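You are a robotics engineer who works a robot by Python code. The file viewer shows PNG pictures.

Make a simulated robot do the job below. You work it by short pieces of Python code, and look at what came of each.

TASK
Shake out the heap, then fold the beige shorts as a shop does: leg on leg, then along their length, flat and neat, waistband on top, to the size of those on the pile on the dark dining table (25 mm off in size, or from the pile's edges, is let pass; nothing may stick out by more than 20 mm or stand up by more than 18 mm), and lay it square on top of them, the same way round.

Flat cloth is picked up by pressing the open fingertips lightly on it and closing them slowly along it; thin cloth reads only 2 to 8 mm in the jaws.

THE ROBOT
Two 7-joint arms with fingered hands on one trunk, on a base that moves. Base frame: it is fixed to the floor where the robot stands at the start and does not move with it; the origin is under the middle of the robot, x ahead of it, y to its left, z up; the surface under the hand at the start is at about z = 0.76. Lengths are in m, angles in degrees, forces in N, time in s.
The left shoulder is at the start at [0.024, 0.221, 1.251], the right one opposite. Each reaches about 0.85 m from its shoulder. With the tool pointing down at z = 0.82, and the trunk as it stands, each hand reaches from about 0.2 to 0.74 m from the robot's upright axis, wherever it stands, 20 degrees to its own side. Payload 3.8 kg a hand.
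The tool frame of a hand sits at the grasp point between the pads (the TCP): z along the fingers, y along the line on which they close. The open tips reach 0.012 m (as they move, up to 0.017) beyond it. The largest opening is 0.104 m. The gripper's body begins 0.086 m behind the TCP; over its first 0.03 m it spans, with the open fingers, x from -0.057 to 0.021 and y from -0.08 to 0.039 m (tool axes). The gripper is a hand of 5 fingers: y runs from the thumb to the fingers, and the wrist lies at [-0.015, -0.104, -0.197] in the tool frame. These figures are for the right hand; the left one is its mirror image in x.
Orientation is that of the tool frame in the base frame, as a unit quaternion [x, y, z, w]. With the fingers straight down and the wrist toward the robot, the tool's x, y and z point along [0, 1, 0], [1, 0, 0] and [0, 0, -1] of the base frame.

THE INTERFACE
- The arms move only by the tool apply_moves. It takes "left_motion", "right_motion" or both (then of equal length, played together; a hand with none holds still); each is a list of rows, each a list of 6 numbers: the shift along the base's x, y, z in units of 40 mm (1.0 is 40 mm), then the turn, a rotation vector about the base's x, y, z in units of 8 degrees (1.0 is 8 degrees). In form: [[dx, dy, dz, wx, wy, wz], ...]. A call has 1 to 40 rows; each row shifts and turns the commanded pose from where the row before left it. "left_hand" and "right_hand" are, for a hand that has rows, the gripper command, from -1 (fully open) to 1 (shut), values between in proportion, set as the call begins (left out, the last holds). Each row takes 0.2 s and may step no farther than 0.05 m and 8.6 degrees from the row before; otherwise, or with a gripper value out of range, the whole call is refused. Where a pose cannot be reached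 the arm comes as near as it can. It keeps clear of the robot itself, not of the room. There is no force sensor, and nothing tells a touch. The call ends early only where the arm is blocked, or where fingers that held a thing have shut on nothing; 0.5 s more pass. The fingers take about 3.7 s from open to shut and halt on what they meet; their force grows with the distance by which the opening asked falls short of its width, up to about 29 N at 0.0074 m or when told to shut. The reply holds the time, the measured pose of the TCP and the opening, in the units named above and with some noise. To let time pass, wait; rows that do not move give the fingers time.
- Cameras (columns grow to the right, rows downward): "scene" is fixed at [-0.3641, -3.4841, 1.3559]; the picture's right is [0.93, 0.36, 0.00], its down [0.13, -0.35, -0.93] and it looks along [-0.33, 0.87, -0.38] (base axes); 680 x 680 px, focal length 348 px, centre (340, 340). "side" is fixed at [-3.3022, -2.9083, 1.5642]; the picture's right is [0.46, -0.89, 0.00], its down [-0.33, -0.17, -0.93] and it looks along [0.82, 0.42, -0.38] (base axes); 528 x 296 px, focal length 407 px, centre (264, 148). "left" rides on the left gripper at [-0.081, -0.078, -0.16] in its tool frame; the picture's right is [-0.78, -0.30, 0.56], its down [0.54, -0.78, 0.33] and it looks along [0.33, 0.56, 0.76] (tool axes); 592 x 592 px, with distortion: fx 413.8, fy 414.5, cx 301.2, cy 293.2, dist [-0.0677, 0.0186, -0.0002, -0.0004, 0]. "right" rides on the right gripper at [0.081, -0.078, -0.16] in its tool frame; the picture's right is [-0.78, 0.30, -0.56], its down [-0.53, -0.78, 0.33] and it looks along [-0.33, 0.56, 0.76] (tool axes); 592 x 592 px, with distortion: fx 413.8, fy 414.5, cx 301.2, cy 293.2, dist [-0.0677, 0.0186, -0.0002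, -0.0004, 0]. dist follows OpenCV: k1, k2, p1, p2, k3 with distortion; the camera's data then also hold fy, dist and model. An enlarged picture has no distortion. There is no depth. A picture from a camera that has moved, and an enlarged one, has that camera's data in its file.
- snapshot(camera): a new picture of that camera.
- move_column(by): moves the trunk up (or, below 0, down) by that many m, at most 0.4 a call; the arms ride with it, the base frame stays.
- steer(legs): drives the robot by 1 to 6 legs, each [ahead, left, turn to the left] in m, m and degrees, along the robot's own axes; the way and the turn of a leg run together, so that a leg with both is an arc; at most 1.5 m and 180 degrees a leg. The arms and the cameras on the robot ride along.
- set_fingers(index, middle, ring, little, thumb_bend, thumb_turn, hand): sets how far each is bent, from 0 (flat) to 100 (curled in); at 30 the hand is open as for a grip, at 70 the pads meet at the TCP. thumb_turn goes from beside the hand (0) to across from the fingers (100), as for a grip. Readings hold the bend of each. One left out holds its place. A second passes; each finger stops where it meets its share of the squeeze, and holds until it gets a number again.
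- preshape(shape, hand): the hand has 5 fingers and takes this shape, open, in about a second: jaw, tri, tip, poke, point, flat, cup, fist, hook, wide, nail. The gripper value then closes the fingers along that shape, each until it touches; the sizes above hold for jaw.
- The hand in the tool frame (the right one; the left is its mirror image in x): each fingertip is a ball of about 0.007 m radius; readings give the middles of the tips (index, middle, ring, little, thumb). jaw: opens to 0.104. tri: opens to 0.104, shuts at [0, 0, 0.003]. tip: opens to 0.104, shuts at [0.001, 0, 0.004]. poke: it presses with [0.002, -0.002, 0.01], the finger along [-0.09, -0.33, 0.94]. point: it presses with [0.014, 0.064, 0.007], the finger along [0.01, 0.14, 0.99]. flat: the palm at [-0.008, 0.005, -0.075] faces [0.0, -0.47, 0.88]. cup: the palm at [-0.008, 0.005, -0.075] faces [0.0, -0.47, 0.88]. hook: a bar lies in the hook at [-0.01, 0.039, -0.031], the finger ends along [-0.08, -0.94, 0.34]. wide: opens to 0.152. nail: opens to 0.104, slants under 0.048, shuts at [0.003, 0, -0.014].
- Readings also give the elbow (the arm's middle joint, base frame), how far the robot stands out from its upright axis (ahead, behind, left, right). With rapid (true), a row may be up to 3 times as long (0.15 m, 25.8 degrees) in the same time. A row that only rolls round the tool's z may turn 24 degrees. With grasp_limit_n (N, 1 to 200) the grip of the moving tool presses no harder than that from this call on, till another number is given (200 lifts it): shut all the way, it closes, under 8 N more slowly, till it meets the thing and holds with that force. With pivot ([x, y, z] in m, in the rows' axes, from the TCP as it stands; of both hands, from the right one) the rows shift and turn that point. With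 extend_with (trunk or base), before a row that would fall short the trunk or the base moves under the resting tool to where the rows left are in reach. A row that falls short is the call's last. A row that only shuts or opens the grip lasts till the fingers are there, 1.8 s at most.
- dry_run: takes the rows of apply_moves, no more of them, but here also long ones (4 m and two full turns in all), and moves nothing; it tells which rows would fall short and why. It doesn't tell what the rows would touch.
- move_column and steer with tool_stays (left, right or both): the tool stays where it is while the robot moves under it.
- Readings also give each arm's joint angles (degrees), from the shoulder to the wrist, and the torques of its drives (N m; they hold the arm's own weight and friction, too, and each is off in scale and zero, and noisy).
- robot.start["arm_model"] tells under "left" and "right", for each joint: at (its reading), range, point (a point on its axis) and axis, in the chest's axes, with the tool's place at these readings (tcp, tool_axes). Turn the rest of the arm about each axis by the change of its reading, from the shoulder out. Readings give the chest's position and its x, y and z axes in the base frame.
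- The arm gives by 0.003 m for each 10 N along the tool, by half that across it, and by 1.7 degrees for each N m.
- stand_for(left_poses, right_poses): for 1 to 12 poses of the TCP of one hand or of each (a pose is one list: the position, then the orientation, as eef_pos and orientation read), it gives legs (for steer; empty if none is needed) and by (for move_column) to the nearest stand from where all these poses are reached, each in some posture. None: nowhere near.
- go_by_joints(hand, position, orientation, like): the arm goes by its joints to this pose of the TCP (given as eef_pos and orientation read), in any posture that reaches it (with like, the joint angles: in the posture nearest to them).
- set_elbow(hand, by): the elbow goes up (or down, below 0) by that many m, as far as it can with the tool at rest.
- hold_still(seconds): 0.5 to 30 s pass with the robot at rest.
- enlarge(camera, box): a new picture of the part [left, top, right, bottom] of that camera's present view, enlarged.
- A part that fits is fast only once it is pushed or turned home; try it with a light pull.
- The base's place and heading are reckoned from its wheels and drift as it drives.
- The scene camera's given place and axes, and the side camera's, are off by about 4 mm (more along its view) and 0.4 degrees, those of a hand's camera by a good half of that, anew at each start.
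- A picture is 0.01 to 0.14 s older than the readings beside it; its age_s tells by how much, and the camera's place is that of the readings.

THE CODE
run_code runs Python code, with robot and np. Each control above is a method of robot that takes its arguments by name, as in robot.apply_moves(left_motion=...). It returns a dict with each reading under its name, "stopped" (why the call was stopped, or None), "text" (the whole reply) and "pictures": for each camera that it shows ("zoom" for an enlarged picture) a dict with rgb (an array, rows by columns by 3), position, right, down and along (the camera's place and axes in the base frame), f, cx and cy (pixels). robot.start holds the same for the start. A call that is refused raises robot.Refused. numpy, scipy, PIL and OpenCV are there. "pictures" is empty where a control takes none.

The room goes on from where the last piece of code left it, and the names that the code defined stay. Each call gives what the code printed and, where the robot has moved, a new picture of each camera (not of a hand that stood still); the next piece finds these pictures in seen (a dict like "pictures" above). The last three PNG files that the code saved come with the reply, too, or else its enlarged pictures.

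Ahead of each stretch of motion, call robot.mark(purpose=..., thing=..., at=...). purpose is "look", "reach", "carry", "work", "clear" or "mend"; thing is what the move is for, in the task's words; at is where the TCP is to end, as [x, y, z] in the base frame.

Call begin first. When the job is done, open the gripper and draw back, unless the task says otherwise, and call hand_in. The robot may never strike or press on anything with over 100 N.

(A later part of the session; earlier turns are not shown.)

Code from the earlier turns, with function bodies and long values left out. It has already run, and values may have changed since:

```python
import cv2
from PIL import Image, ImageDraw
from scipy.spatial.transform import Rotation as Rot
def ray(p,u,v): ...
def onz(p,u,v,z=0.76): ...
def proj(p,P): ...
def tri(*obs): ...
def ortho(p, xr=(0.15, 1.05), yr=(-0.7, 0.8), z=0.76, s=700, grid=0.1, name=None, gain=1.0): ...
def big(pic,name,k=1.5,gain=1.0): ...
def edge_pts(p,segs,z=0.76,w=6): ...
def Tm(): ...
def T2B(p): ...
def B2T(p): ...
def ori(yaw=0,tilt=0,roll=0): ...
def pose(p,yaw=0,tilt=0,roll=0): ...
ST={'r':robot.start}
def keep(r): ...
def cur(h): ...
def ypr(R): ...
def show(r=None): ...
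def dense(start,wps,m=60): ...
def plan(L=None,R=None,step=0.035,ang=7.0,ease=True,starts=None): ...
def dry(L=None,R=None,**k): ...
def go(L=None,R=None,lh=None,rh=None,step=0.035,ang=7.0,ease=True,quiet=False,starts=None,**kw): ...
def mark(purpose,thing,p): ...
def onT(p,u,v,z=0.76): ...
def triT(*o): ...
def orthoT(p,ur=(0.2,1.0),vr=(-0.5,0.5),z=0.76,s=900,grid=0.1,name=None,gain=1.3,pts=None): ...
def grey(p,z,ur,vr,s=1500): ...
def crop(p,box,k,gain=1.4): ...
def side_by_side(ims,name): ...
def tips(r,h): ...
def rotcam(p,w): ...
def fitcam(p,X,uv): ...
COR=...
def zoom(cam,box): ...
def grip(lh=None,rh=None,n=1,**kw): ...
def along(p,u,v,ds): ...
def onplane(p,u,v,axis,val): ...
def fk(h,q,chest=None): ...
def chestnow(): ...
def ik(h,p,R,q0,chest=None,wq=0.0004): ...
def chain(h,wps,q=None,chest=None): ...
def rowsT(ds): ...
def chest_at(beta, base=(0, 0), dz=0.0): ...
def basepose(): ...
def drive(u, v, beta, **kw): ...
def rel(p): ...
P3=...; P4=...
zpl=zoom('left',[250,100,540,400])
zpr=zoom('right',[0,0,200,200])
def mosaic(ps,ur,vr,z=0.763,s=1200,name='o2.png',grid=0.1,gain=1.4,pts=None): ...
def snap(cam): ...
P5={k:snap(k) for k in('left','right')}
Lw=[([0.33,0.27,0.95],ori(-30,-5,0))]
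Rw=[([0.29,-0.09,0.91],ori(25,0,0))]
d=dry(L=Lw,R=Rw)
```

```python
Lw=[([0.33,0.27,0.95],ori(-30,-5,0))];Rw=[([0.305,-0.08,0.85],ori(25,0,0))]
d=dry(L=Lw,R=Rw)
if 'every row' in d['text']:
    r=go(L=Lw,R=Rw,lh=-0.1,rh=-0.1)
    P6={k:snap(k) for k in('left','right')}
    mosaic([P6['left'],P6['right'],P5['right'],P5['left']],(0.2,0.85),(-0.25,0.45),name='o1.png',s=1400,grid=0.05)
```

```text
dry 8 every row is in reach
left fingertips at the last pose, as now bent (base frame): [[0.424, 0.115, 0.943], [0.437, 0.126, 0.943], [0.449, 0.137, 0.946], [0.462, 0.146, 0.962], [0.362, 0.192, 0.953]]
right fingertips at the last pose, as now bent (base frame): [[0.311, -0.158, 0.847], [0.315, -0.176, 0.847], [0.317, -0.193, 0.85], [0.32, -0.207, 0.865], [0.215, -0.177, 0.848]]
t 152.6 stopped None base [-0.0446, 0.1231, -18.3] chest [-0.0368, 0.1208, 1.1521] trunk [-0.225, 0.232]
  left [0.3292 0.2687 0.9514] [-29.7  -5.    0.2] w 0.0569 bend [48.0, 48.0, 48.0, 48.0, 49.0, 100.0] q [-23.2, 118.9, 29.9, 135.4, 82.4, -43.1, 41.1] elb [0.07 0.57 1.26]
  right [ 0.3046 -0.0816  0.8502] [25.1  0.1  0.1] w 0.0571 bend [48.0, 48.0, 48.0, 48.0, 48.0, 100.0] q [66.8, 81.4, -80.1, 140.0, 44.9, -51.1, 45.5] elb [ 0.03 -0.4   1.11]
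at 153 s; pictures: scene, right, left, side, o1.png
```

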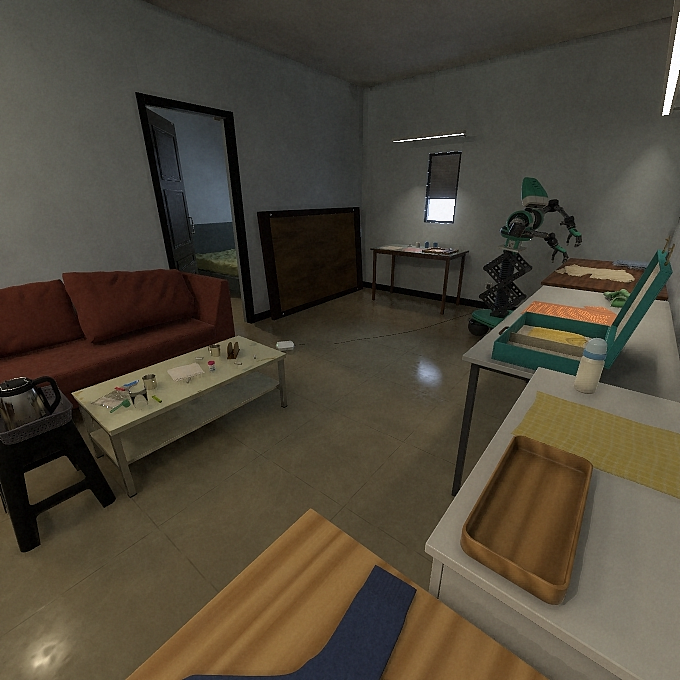

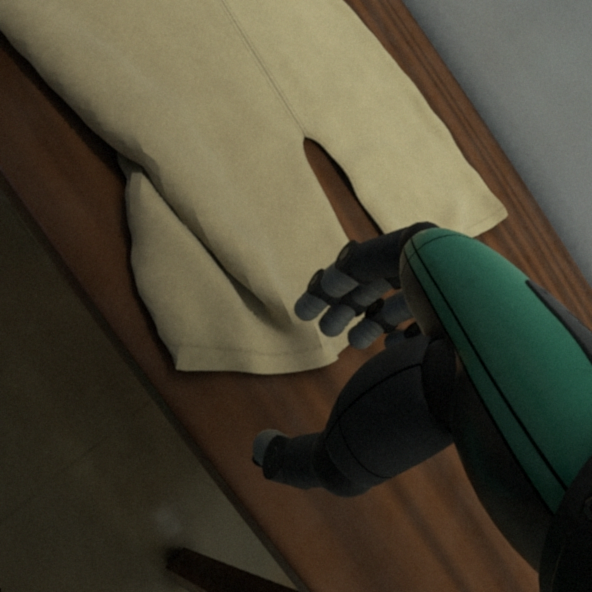

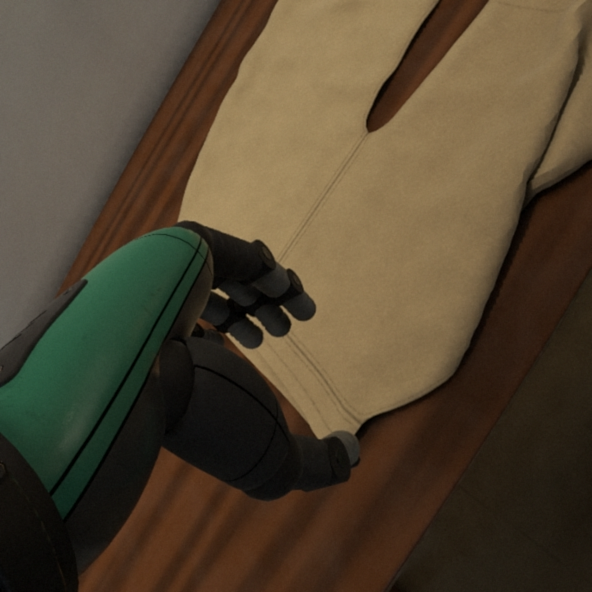

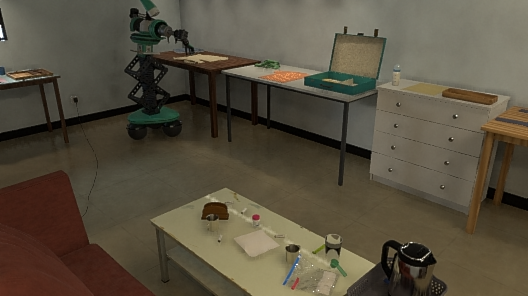

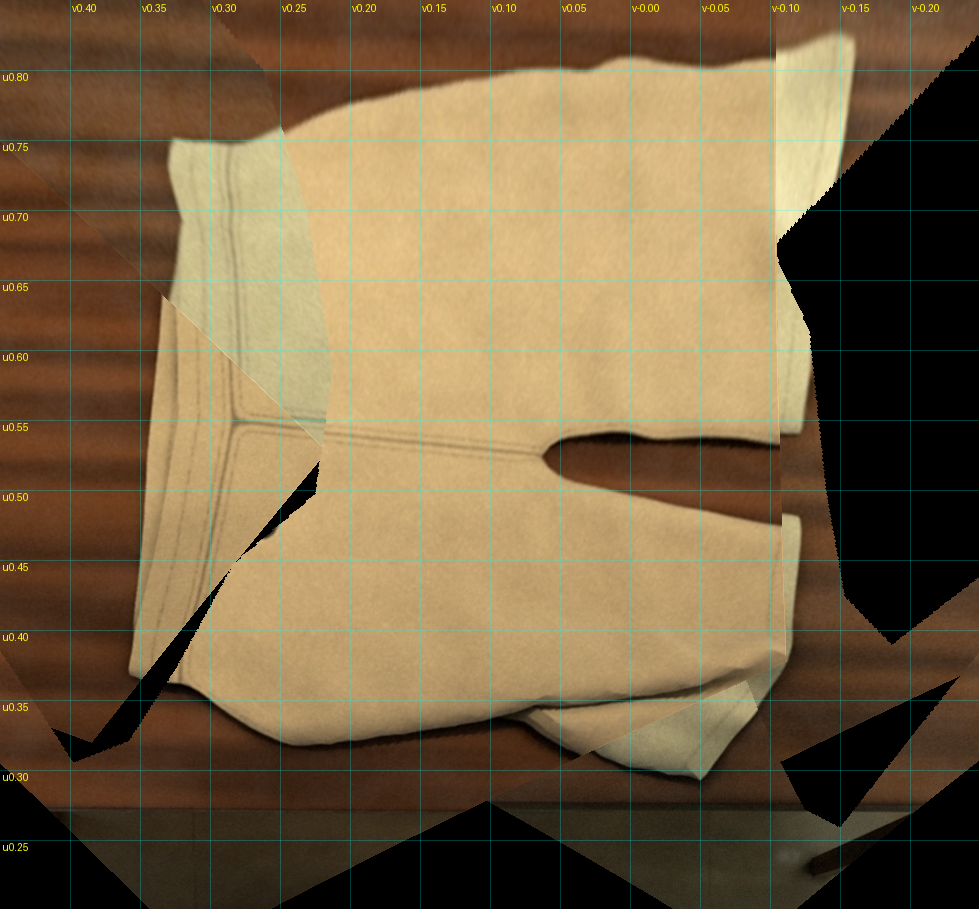

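```python
print('crotch',triT((P6['right'],305,137),(P5['right'],122,296)),triT((P6['left'],368,132),(P5['right'],122,296)),triT((P6['left'],368,132),(P6['right'],305,137)))
print('corner',triT((P6['right'],177,370),(P5['right'],31,573)))
print('far hem',triT((P6['right'],508,216),(P4['right'],0,0)) if 0 else '')
def texcorr(pa,pb,ur,vr,zs):
    out=[]
    for z in zs:
        a_=grey(pa,z,ur,vr);b_=grey(pb,z,ur,vr);out.append(np.corrcoef(a_.ravel(),b_.ravel())[0,1])
    out=np.array(out);return round(zs[out.argmax()],4),out.max().round(2)
zs_=np.arange(0.74,0.78,0.002)
print('R-R crotch',texcorr(P6['right'],P5['right'],(0.48,0.58),(0.0,0.1),zs_))
print('L-R crotch',texcorr(P6['left'],P5['right'],(0.48,0.58),(0.0,0.1),zs_))
print('L-L T',texcorr(P6['left'],P5['left'],(0.50,0.60),(0.2,0.26),zs_))
print('R-R corner',texcorr(P6['right'],P5['right'],(0.30,0.34),(-0.09,-0.03),zs_))
print(ST['r']['right_fingertips'],ST['r']['right_joint torques'])
for h in('left','right'):
    p=P6[h];print(h,proj(p,tips(ST['r'],h)).round(0).tolist())
side_by_side([crop(P6['left'],(220,270,380,490),3,2),crop(P6['right'],(230,270,390,490),3,2)],'o1.png')
```

```text
crotch (array([0.5383, 0.0578, 0.7537]), [0.0012, 0.0012]) (array([0.5363, 0.0581, 0.7523]), [0.0026, 0.0026]) (array([0.5347, 0.0568, 0.7537]), [0.0022, 0.0022])
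corner (array([ 0.2906, -0.05  ,  0.7699]), [0.0011, 0.0011])
far hem 
R-R crotch (np.float64(0.758), np.float64(0.92))
L-R crotch (np.float64(0.746), np.float64(0.81))
L-L T (np.float64(0.74), np.float64(0.03))
R-R corner (np.float64(0.76), np.float64(0.94))
[[0.0055, 0.0359, 0.0036], [-0.0112, 0.0348, 0.0041], [-0.0282, 0.0367, -0.0002], [-0.0428, 0.0373, -0.0127], [-0.0003, -0.037, 0.003]] [7.98, 4.44, 5.86, 1.47, -0.46, 0.65, -0.08]
left [[298.0, 305.0], [275.0, 323.0], [246.0, 333.0], [209.0, 340.0], [336.0, 444.0]]
right [[305.0, 306.0], [328.0, 325.0], [358.0, 336.0], [394.0, 343.0], [266.0, 450.0]]
at 153 s; pictures: o1.png
```

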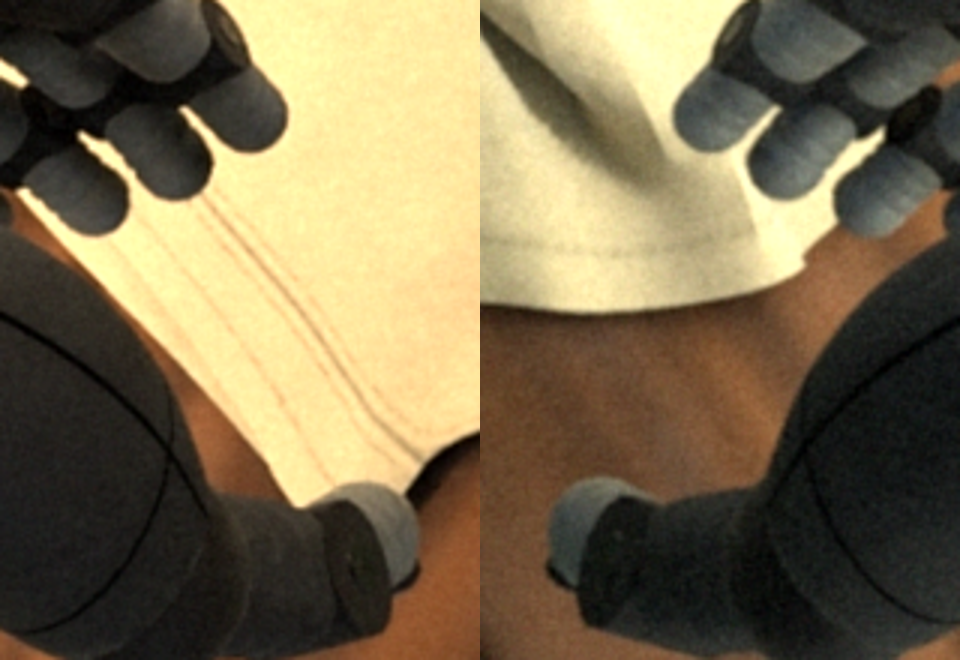

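```python
def nudge(h,d,**kw):
    return keep(robot.apply_moves(**{h+'_motion':rowsT([d])},**kw))
def rep(h,tag=''):
    r=ST['r'];t=B2T(tips(r,h))
    print(tag,B2T(r[h+'_eef_pos']).round(4),ypr(Rot.from_quat(r[h+'_orientation'])).round(1),'tipz',t[:,2].round(4),'tq',r[h+'_joint torques'],'w',r[h+'_grip_width'])
mark('reach','beige shorts',[0.315,-0.028,0.768])
r=go(R=[([0.315,-0.03,0.80],ori(14,0,0)),([0.315,-0.028,0.776],ori(12,0,0))],step=0.025,quiet=True);rep('right','0.776')
zc_=0.776
for i in range(4):
    nudge('right',[0,0,-0.004]);zc_-=0.004;rep('right','%.3f'%zc_)
    if cur('right')[0][2]-zc_>0.0014:break
z1=zoom('right',[200,230,460,490]);big(z1,'o1.png',1.3,1.8)
```

```text
0.776 [ 0.3148 -0.0276  0.7757] [11.9 -0.2 -0.3] tipz [0.7719 0.7715 0.7759 0.7884 0.7728] tq [8.71, 3.19, 5.4, 3.18, -0.83, 0.28, -0.05] w 0.0571
0.772 [ 0.3151 -0.0275  0.7721] [11.9 -0.1 -0.3] tipz [0.7684 0.768  0.7724 0.785  0.7692] tq [8.92, 2.78, 5.61, 2.93, -0.84, 0.31, -0.03] w 0.0571
0.768 [ 0.3152 -0.0275  0.7698] [12.   0.3  0. ] tipz [0.7664 0.7662 0.7702 0.7827 0.7666] tq [7.07, 3.61, 4.35, 2.62, -0.28, 0.0, -0.1] w 0.0567
at 155 s; pictures: scene, right, side, o1.png
```

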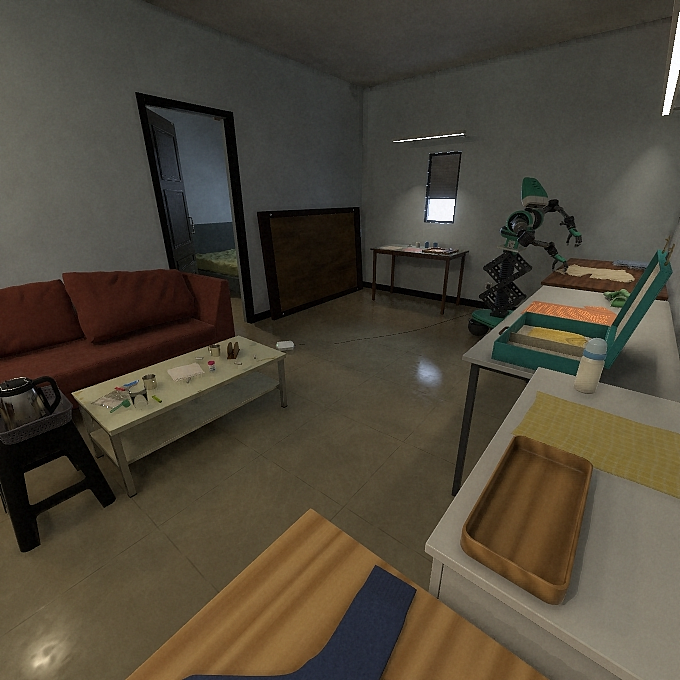

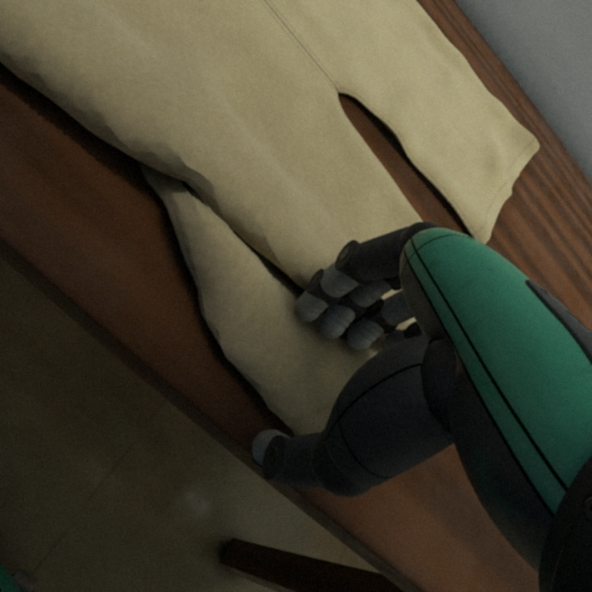

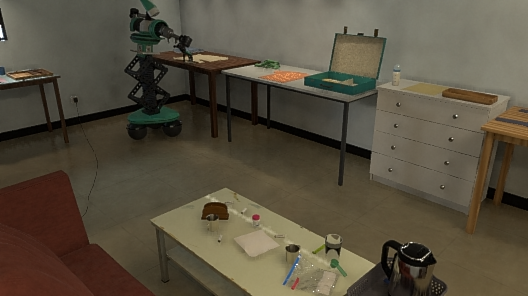

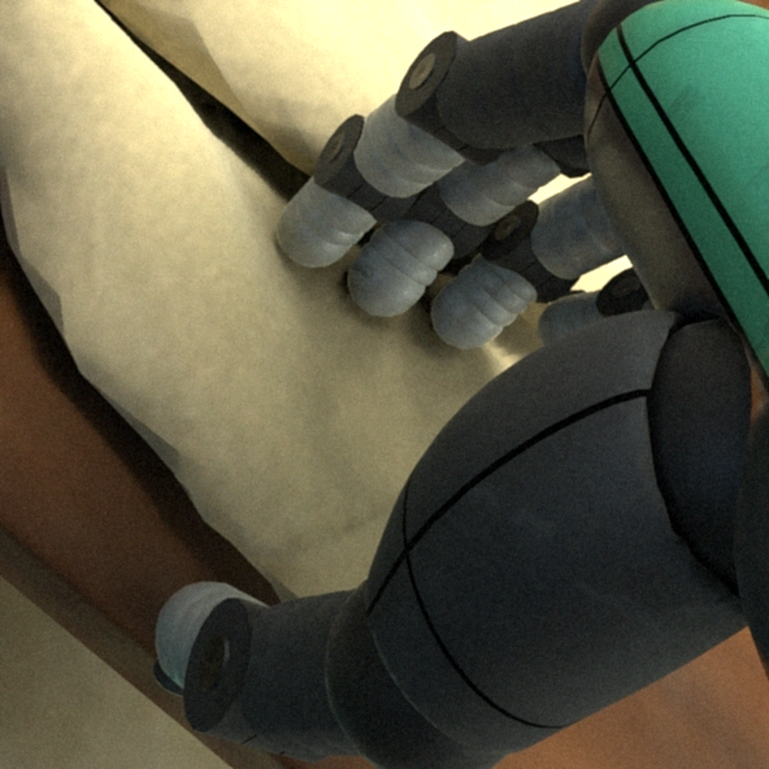

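```python
ZT=0.757
r=grip(rh=1,n=4);rep('right');print(r['right_bend'],r['right_fingertips'])
z1=zoom('right',[170,230,430,490]);big(z1,'o1.png',1.2,1.8)
```

```text
[ 0.3156 -0.027   0.7711] [12.   0.2  0.2] tipz [0.7669 0.767  0.7702 0.7829 0.7671] tq [6.81, 3.55, 3.6, 2.14, -0.17, -0.02, -0.14] w 0.0
[67.0, 70.0, 71.0, 72.0, 70.0, 100.0] [[0.0067, 0.0048, 0.0042], [-0.0121, 0.0082, 0.0041], [-0.0284, -0.0007, 0.0008], [-0.0421, 0.0015, -0.0119], [-0.0012, -0.0075, 0.004]]
at 159 s; pictures: scene, right, side, o1.png
```

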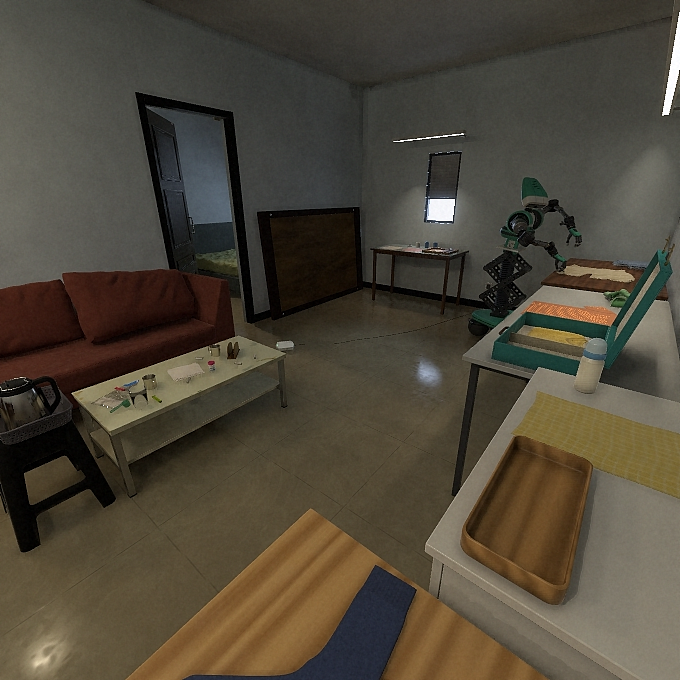

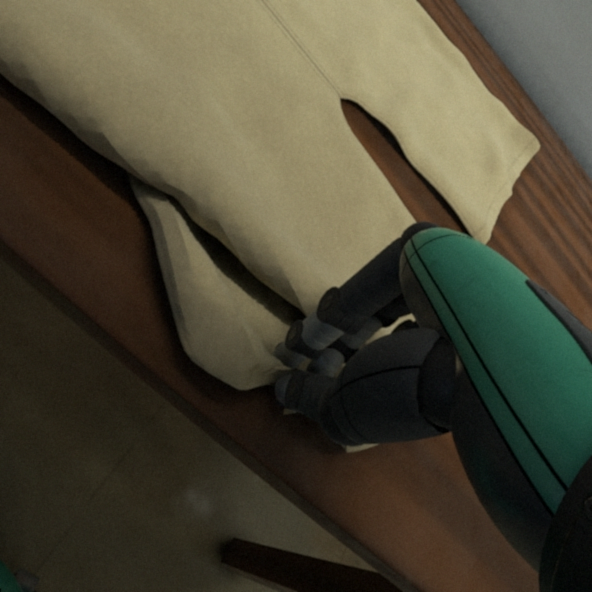

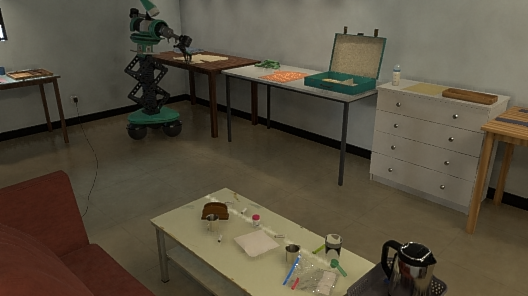

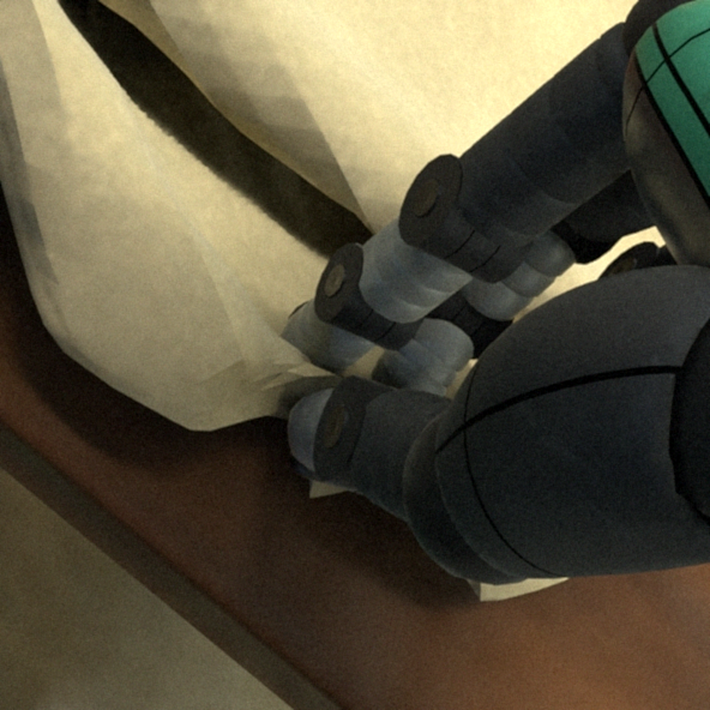

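```python
mark('work','beige shorts',[0.25,-0.072,0.795])
Rw=[([0.30,-0.045,0.795],ori(8,5,0)),([0.25,-0.072,0.795],ori(-5,15,0))]
d=dry(R=Rw)
r=go(R=Rw,step=0.018)
P7={k:snap(k) for k in('left','right')}
mosaic([P7['right'],P7['left']],(0.18,0.7),(-0.2,0.42),z=0.76,name='o1.png',s=1400,grid=0.05)
zd=zoom('side',[165,42,225,76]);big(zd,'o2.png',1.6,1.6)
```

```text
dry 5 right hand would fall short: row 4, 5 (row 4: joint 4 at its end (1 is at the shoulder); short by 0.018 m and 5.0 degrees; the last pose is in reach with the trunk moved by 0.05 m; with extend_with the robot looks for a place from which the rows are in reach)
right fingertips at the last pose, as now bent (base frame): [[0.223, -0.142, 0.789], [0.218, -0.16, 0.79], [0.204, -0.172, 0.791], [0.196, -0.184, 0.804], [0.208, -0.144, 0.786]]
t 160.4 stopped None base [-0.0446, 0.1231, -18.3] chest [-0.0368, 0.1209, 1.152] trunk [-0.225, 0.232]
  left [0.3297 0.2689 0.9512] [-30.   -5.    0.2] w 0.0569 bend [48.0, 48.0, 48.0, 48.0, 49.0, 100.0] q [-23.3, 118.8, 30.0, 135.3, 82.7, -42.9, 40.6] elb [0.07 0.57 1.26]
  right [ 0.2736 -0.0591  0.791 ] [ 1.1 10.1 -0.1] w 0.0 bend [67.0, 69.0, 71.0, 72.0, 70.0, 100.0] q [50.6, 70.0, -89.0, 143.8, -3.8, -72.9, 89.6] elb [ 0.05 -0.38  1.05]
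at 160 s; pictures: scene, right, side, o1.png, o2.png
```

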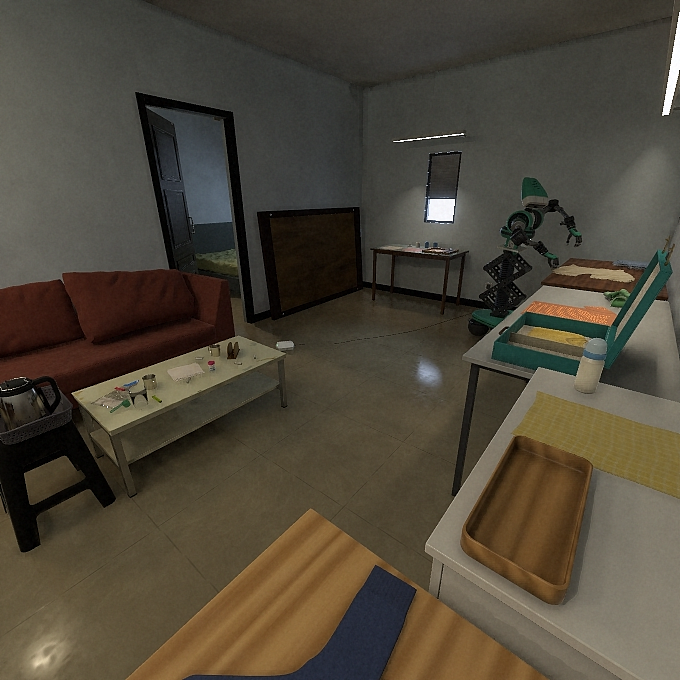

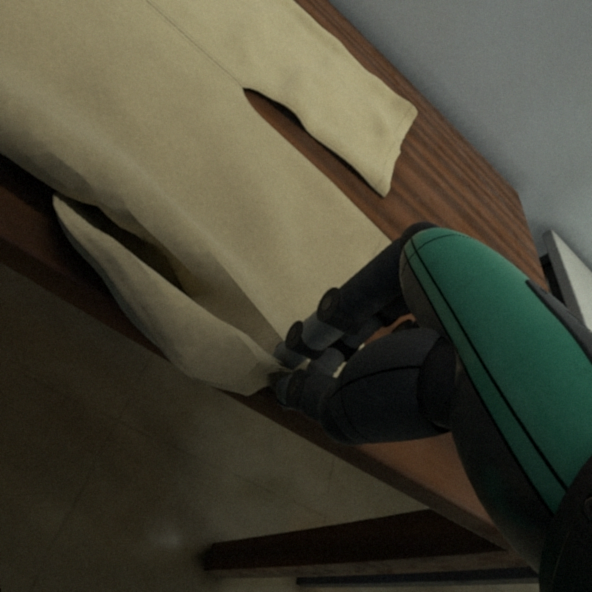

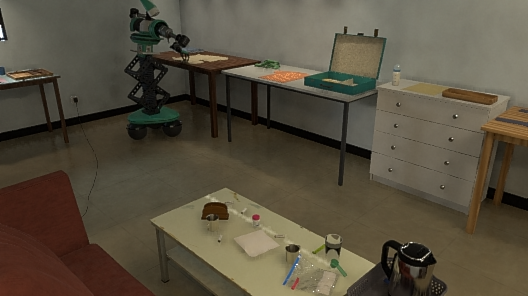

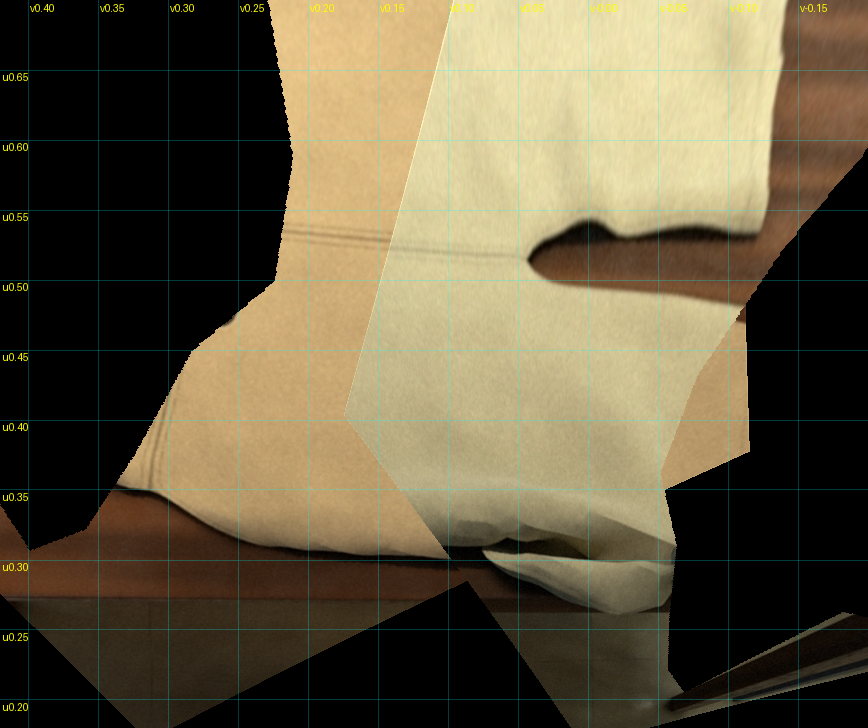

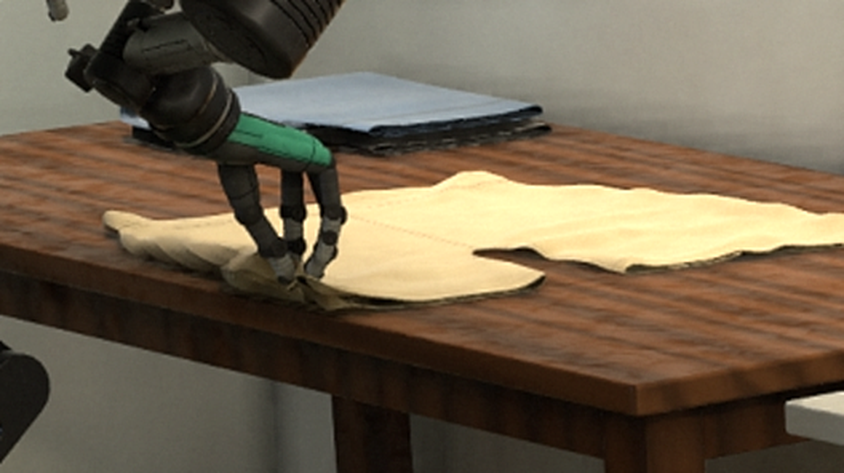

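```python
mark('reach','beige shorts',[0.40,0.26,0.77])
r=drive(-0.17,0.11,0,tool_stays='right');show()
Lw=[([0.395,0.265,0.81],ori(-20,0,0)),([0.40,0.265,0.778],ori(-20,0,0))]
d=dry(L=Lw+[([0.33,0.265,0.772],ori(-20,0,0))])
def touch(h,z0,n=5,dz=0.003,thr=0.0011):
    # ease down from the commanded height z0 until the tips bear on something
    zc=z0;rep(h,'%.3f'%zc)
    for i in range(n):
        nudge(h,[0,0,-dz]);zc-=dz;rep(h,'%.3f'%zc)
        if cur(h)[0][2]-zc>thr:break
    return zc
if 'every row' in d['text']:
    r=go(L=Lw,step=0.03,quiet=True)
    zL=touch('left',cur('left')[0][2])
```

```text
base [-0.172  0.107 -0.1  ] None
t 163.2 stopped None base [-0.1311, 0.1553, -18.0] chest [-0.119, 0.1543, 1.1521] trunk [-0.225, 0.232]
  left [0.2404 0.2772 0.9516] [-29.6  -5.    0.2] w 0.0569 bend [48.0, 48.0, 48.0, 48.0, 49.0, 100.0] q [-23.4, 118.9, 29.9, 135.3, 82.6, -42.9, 40.6] elb [-0.02  0.58  1.27]
  right [ 0.2749 -0.0605  0.791 ] [ 1.  10.2 -0.5] w 0.0 bend [67.0, 69.0, 71.0, 72.0, 70.0, 100.0] q [58.0, 64.5, -84.4, 130.1, 8.5, -65.6, 83.1] elb [-0.   -0.36  1.05]
dry 10 every row is in reach
left fingertips at the last pose, as now bent (base frame): [[0.42, 0.124, 0.768], [0.431, 0.138, 0.768], [0.441, 0.15, 0.771], [0.453, 0.161, 0.784], [0.367, 0.173, 0.769]]
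0.777 [0.4008 0.265  0.7771] [-20.  -0.   0.] tipz [0.7735 0.7726 0.7769 0.7891 0.7739] tq [15.23, 0.29, 6.48, -1.55, -0.42, 0.17, 0.03] w 0.0569
0.774 [0.4001 0.2646 0.7744] [-19.9  -0.    0. ] tipz [0.7708 0.7699 0.7742 0.7864 0.7712] tq [14.9, 0.64, 6.89, -2.05, -0.45, 0.22, 0.05] w 0.0569
0.771 [0.4006 0.2651 0.7719] [-20.    0.1   0.1] tipz [0.7683 0.7675 0.7718 0.784  0.7687] tq [14.4, -0.26, 6.14, -1.86, -0.45, 0.22, -0.05] w 0.0569
0.768 [0.4008 0.2648 0.7708] [-19.9   0.2   0.2] tipz [0.7673 0.7665 0.7708 0.7831 0.7675] tq [12.86, 0.52, 4.82, -1.49, -0.2, -0.05, -0.04] w 0.0569
at 168 s; pictures: scene, left, side
```

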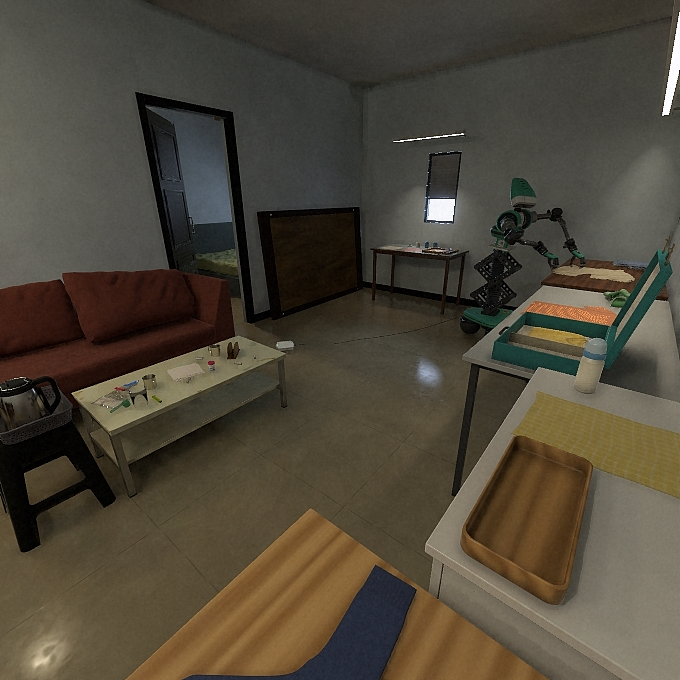

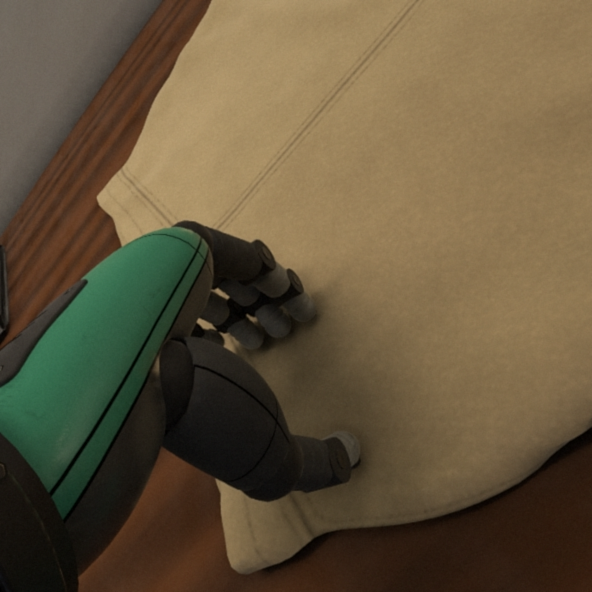

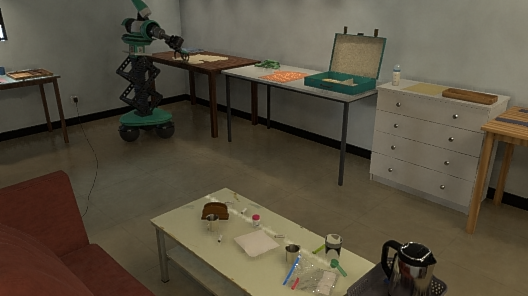

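```python
mark('work','beige shorts',[0.205,-0.075,0.785])
pL=cur('left')[0];pR=cur('right')[0]
Lw=[(pL+[-0.06,0,0.001],None)];Rw=[([0.205,-0.075,0.787],ori(5,12,0))]
d=dry(L=Lw,R=Rw)
if 'every row' in d['text']:
    r=go(L=Lw,R=Rw,step=0.015)
    P7={k:snap(k) for k in('left','right')}
    mosaic([P7['right'],P7['left']],(0.15,0.7),(-0.2,0.42),z=0.76,name='o1.png',s=1300,grid=0.05)
    zd=zoom('side',[165,42,225,76]);big(zd,'o2.png',1.6,1.6)
```

```text
dry 3 every row is in reach
left fingertips at the last pose, as now bent (base frame): [[0.43, 0.121, 0.766], [0.44, 0.134, 0.766], [0.451, 0.146, 0.769], [0.462, 0.158, 0.782], [0.376, 0.171, 0.767]]
right fingertips at the last pose, as now bent (base frame): [[0.179, -0.129, 0.783], [0.179, -0.148, 0.785], [0.166, -0.162, 0.786], [0.161, -0.175, 0.799], [0.165, -0.134, 0.783]]
t 169.3 stopped None base [-0.131, 0.1552, -18.0] chest [-0.1189, 0.1537, 1.1522] trunk [-0.225, 0.232]
  left [0.342  0.2638 0.7716] [-20.    0.3   0. ] w 0.0573 bend [48.0, 48.0, 48.0, 48.0, 48.0, 99.0] q [-66.6, 136.8, 39.6, 108.9, 35.3, -30.1, 84.1] elb [0.1  0.52 1.18]
  right [ 0.2053 -0.0743  0.7873] [ 5.1 12.1  0.2] w 0.0 bend [67.0, 69.0, 71.0, 72.0, 70.0, 100.0] q [50.2, 76.0, -87.6, 141.2, -5.2, -61.2, 88.3] elb [-0.05 -0.39  1.07]
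at 170 s; pictures: scene, right, left, side, o1.png, o2.png
```

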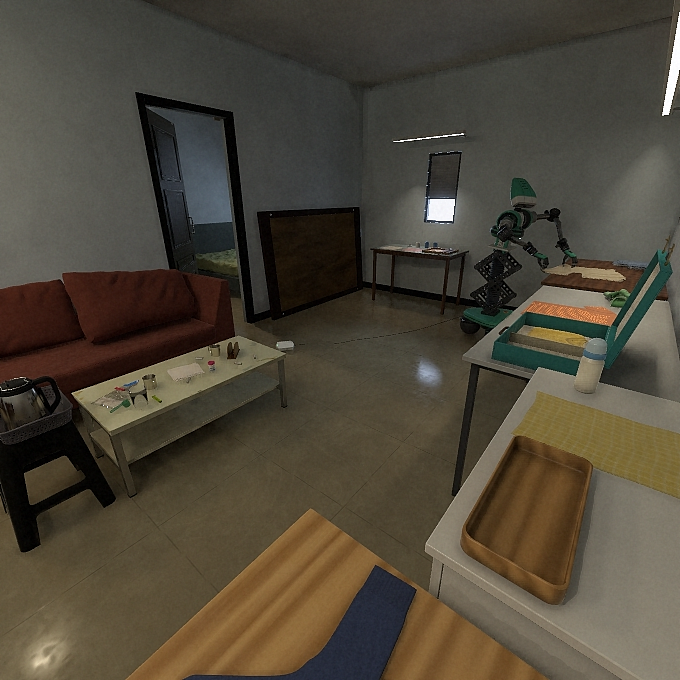

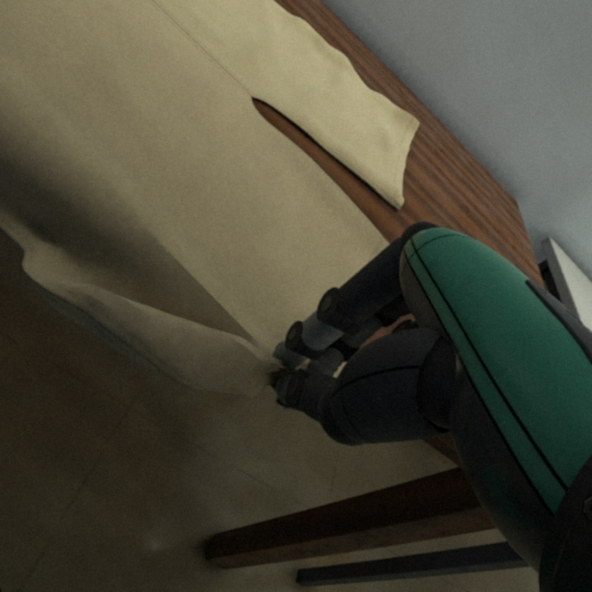

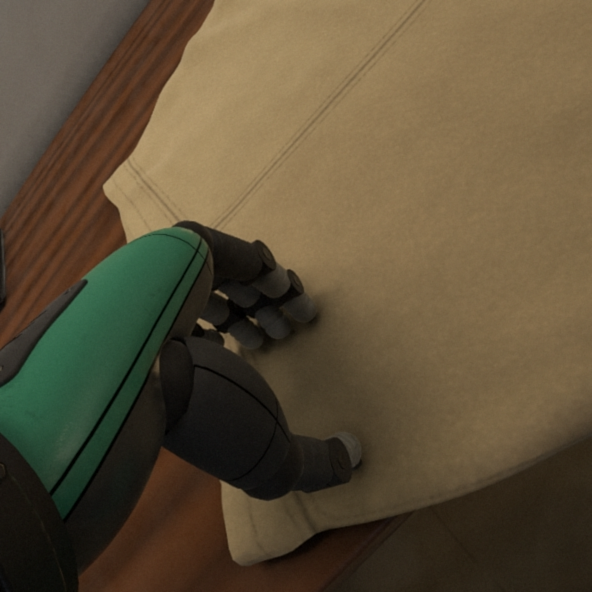

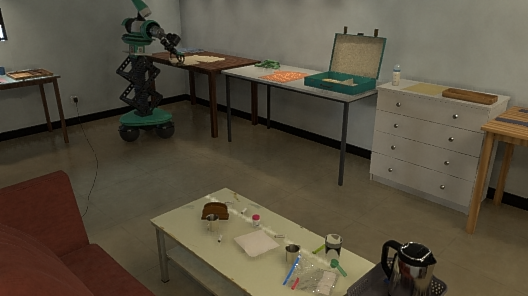

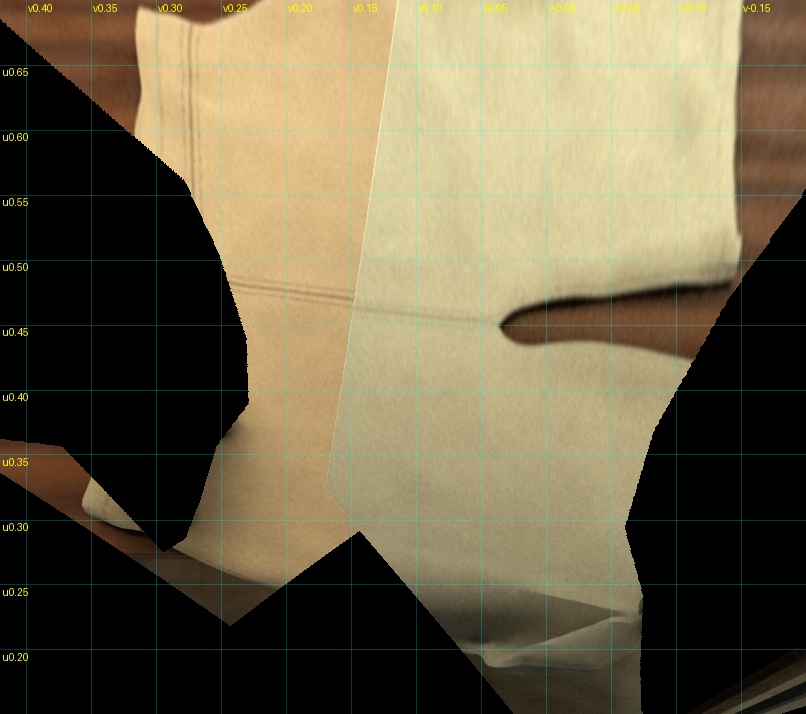

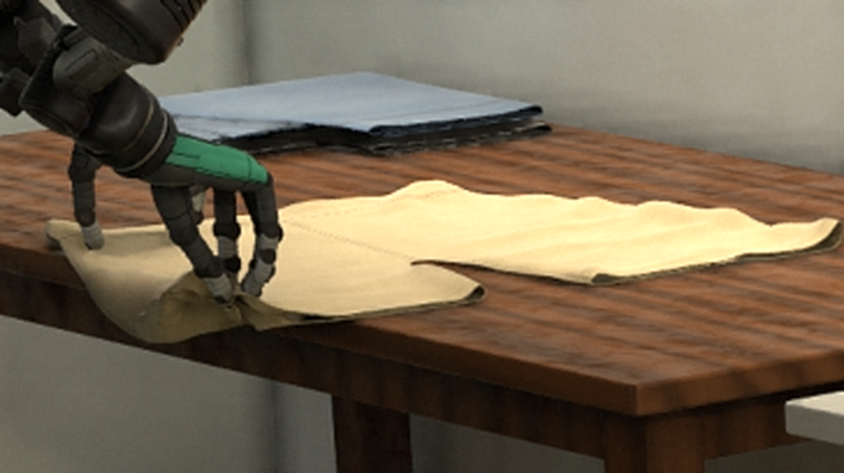

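```python
mark('clear','beige shorts',[0.24,-0.10,0.83])
r=grip(rh=-0.1,n=2)
r=go(R=[([0.235,-0.10,0.825],ori(20,5,0))],step=0.02,quiet=True)
mark('reach','beige shorts',[0.72,-0.14,0.78])
Lw=[([0.36,0.27,0.84],ori(-18,0,0)),([0.42,0.31,0.98],ori(-10,0,0))]
Rw=[([0.30,-0.11,0.88],ori(20,0,0)),([0.42,-0.12,0.98],ori(10,0,0))]
d=dry(L=Lw,R=Rw)
if 'every row' in d['text']:
    r=go(L=Lw,R=Rw)
    P8={k:snap(k) for k in('left','right')}
    mosaic([P8['right'],P8['left']],(0.15,0.9),(-0.3,0.45),z=0.76,name='o1.png',s=1200,grid=0.05)
    zd=zoom('side',[165,42,235,81]);big(zd,'o2.png',1.6,1.6)
```

```text
dry 8 every row is in reach
left fingertips at the last pose, as now bent (base frame): [[0.524, 0.145, 0.974], [0.532, 0.16, 0.974], [0.54, 0.173, 0.977], [0.549, 0.187, 0.99], [0.463, 0.184, 0.975]]
right fingertips at the last pose, as now bent (base frame): [[0.399, -0.241, 0.976], [0.397, -0.258, 0.976], [0.395, -0.275, 0.98], [0.395, -0.29, 0.992], [0.327, -0.237, 0.977]]
t 175.2 stopped None base [-0.131, 0.1552, -18.0] chest [-0.1187, 0.1543, 1.153] trunk [-0.225, 0.232]
  left [0.4196 0.3105 0.9775] [-10.1  -0.2  -0.3] w 0.0578 bend [48.0, 48.0, 48.0, 48.0, 48.0, 100.0] q [-41.6, 135.0, 42.2, 100.7, 88.5, -40.3, 45.6] elb [0.06 0.52 1.27]
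  right [ 0.4203 -0.1184  0.9798] [ 9.8 -0.2 -0.1] w 0.0563 bend [48.0, 48.0, 48.0, 48.0, 49.0, 100.0] q [87.1, 57.3, -71.5, 100.0, 66.1, -68.8, 33.4] elb [ 0.06 -0.34  1.12]
at 175 s; pictures: scene, right, left, side, o1.png, o2.png
```

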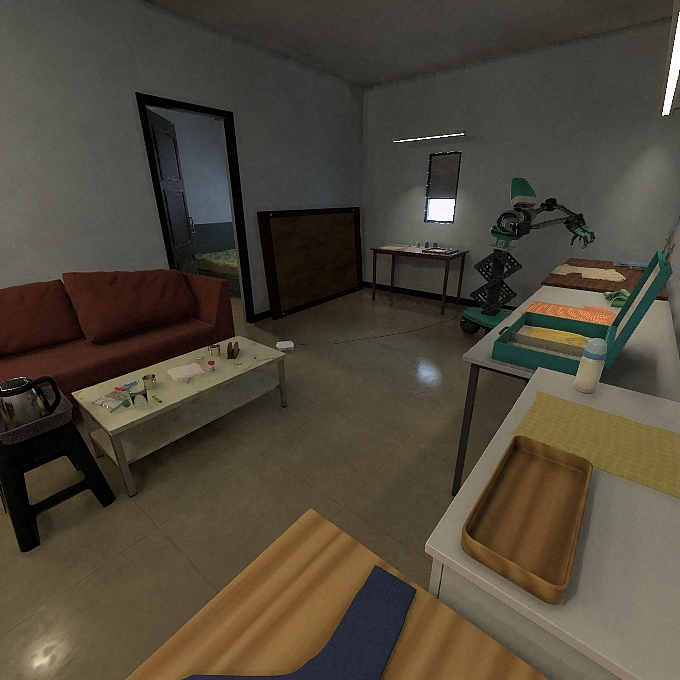

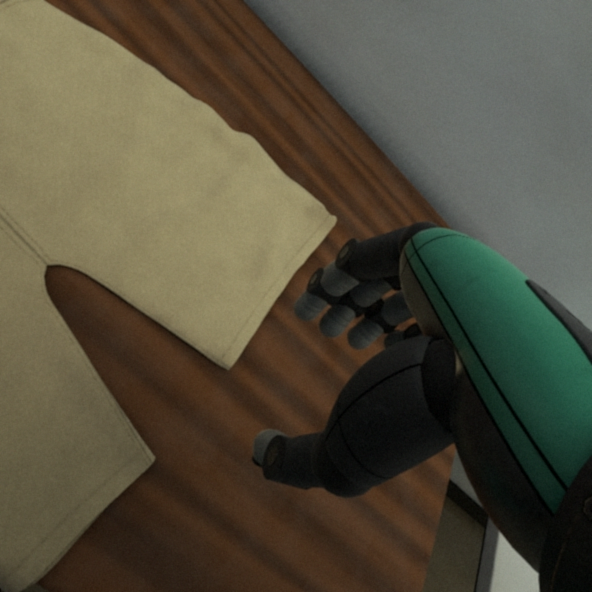

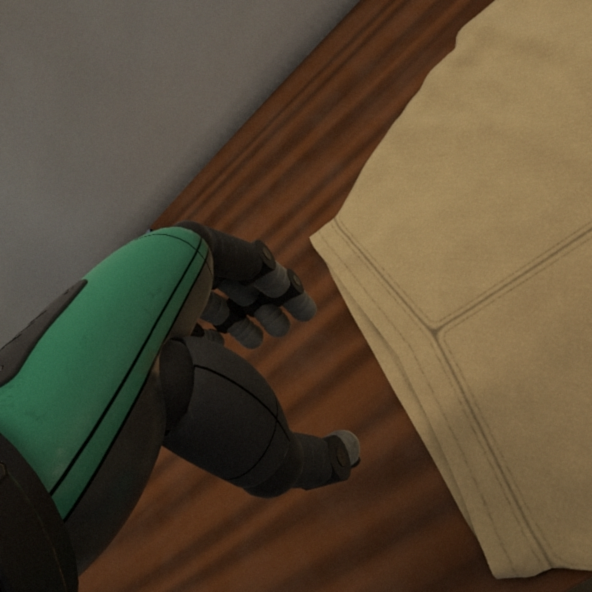

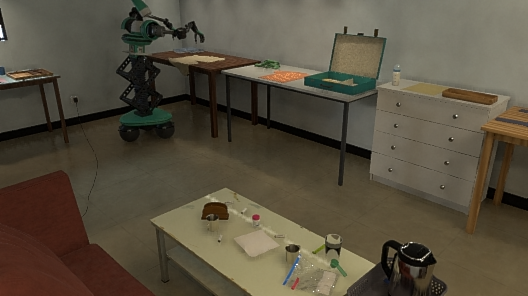

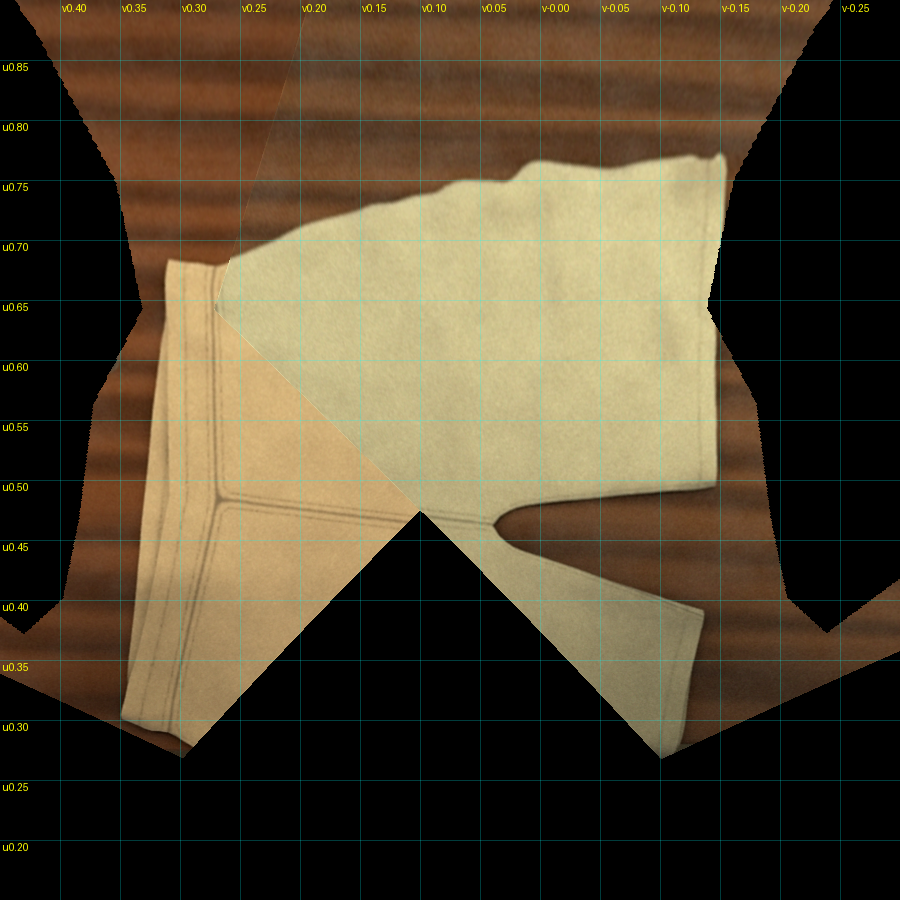

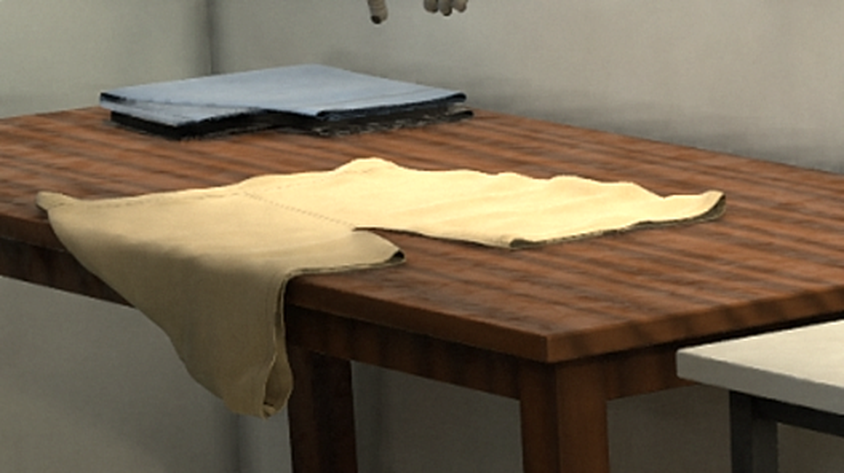

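```python
mark('reach','beige shorts',[0.75,-0.125,0.78])
r=drive(0.0,0.09,0)
r=keep(robot.move_column(by=-0.10));show();print(r['chest axes'])
P9={k:snap(k) for k in('left','right')}
mosaic([P9['right'],P9['left']],(0.5,1.0),(-0.3,0.45),z=0.76,name='o1.png',s=1300,grid=0.05)
zs=zoom('scene',[490,200,650,330]);big(zs,'o2.png',1.2,1.7)
```

```text
base [0.003 0.093 0.1  ] None
t 179.5 stopped None base [0.0316, 0.0878, -17.8] chest [0.0778, 0.0733, 1.0445] trunk [-0.126, 0.331]
  left [0.5912 0.2939 0.8801] [-10.    0.1  -0.2] w 0.0578 bend [48.0, 48.0, 48.0, 48.0, 48.0, 100.0] q [-23.5, 132.2, 36.3, 110.6, 87.2, -40.9, 50.1] elb [0.24 0.52 1.18]
  right [ 0.5915 -0.1351  0.8818] [ 9.9  0.3 -0.1] w 0.0563 bend [48.0, 48.0, 48.0, 48.0, 49.0, 100.0] q [69.5, 53.1, -37.4, 110.0, 56.0, -84.6, 29.8] elb [ 0.25 -0.35  0.94]
[[0.9131, -0.2964, -0.2801], [0.3088, 0.9511, 0.0], [0.2664, -0.0865, 0.96]]
at 180 s; pictures: scene, right, left, side, o1.png, o2.png
```

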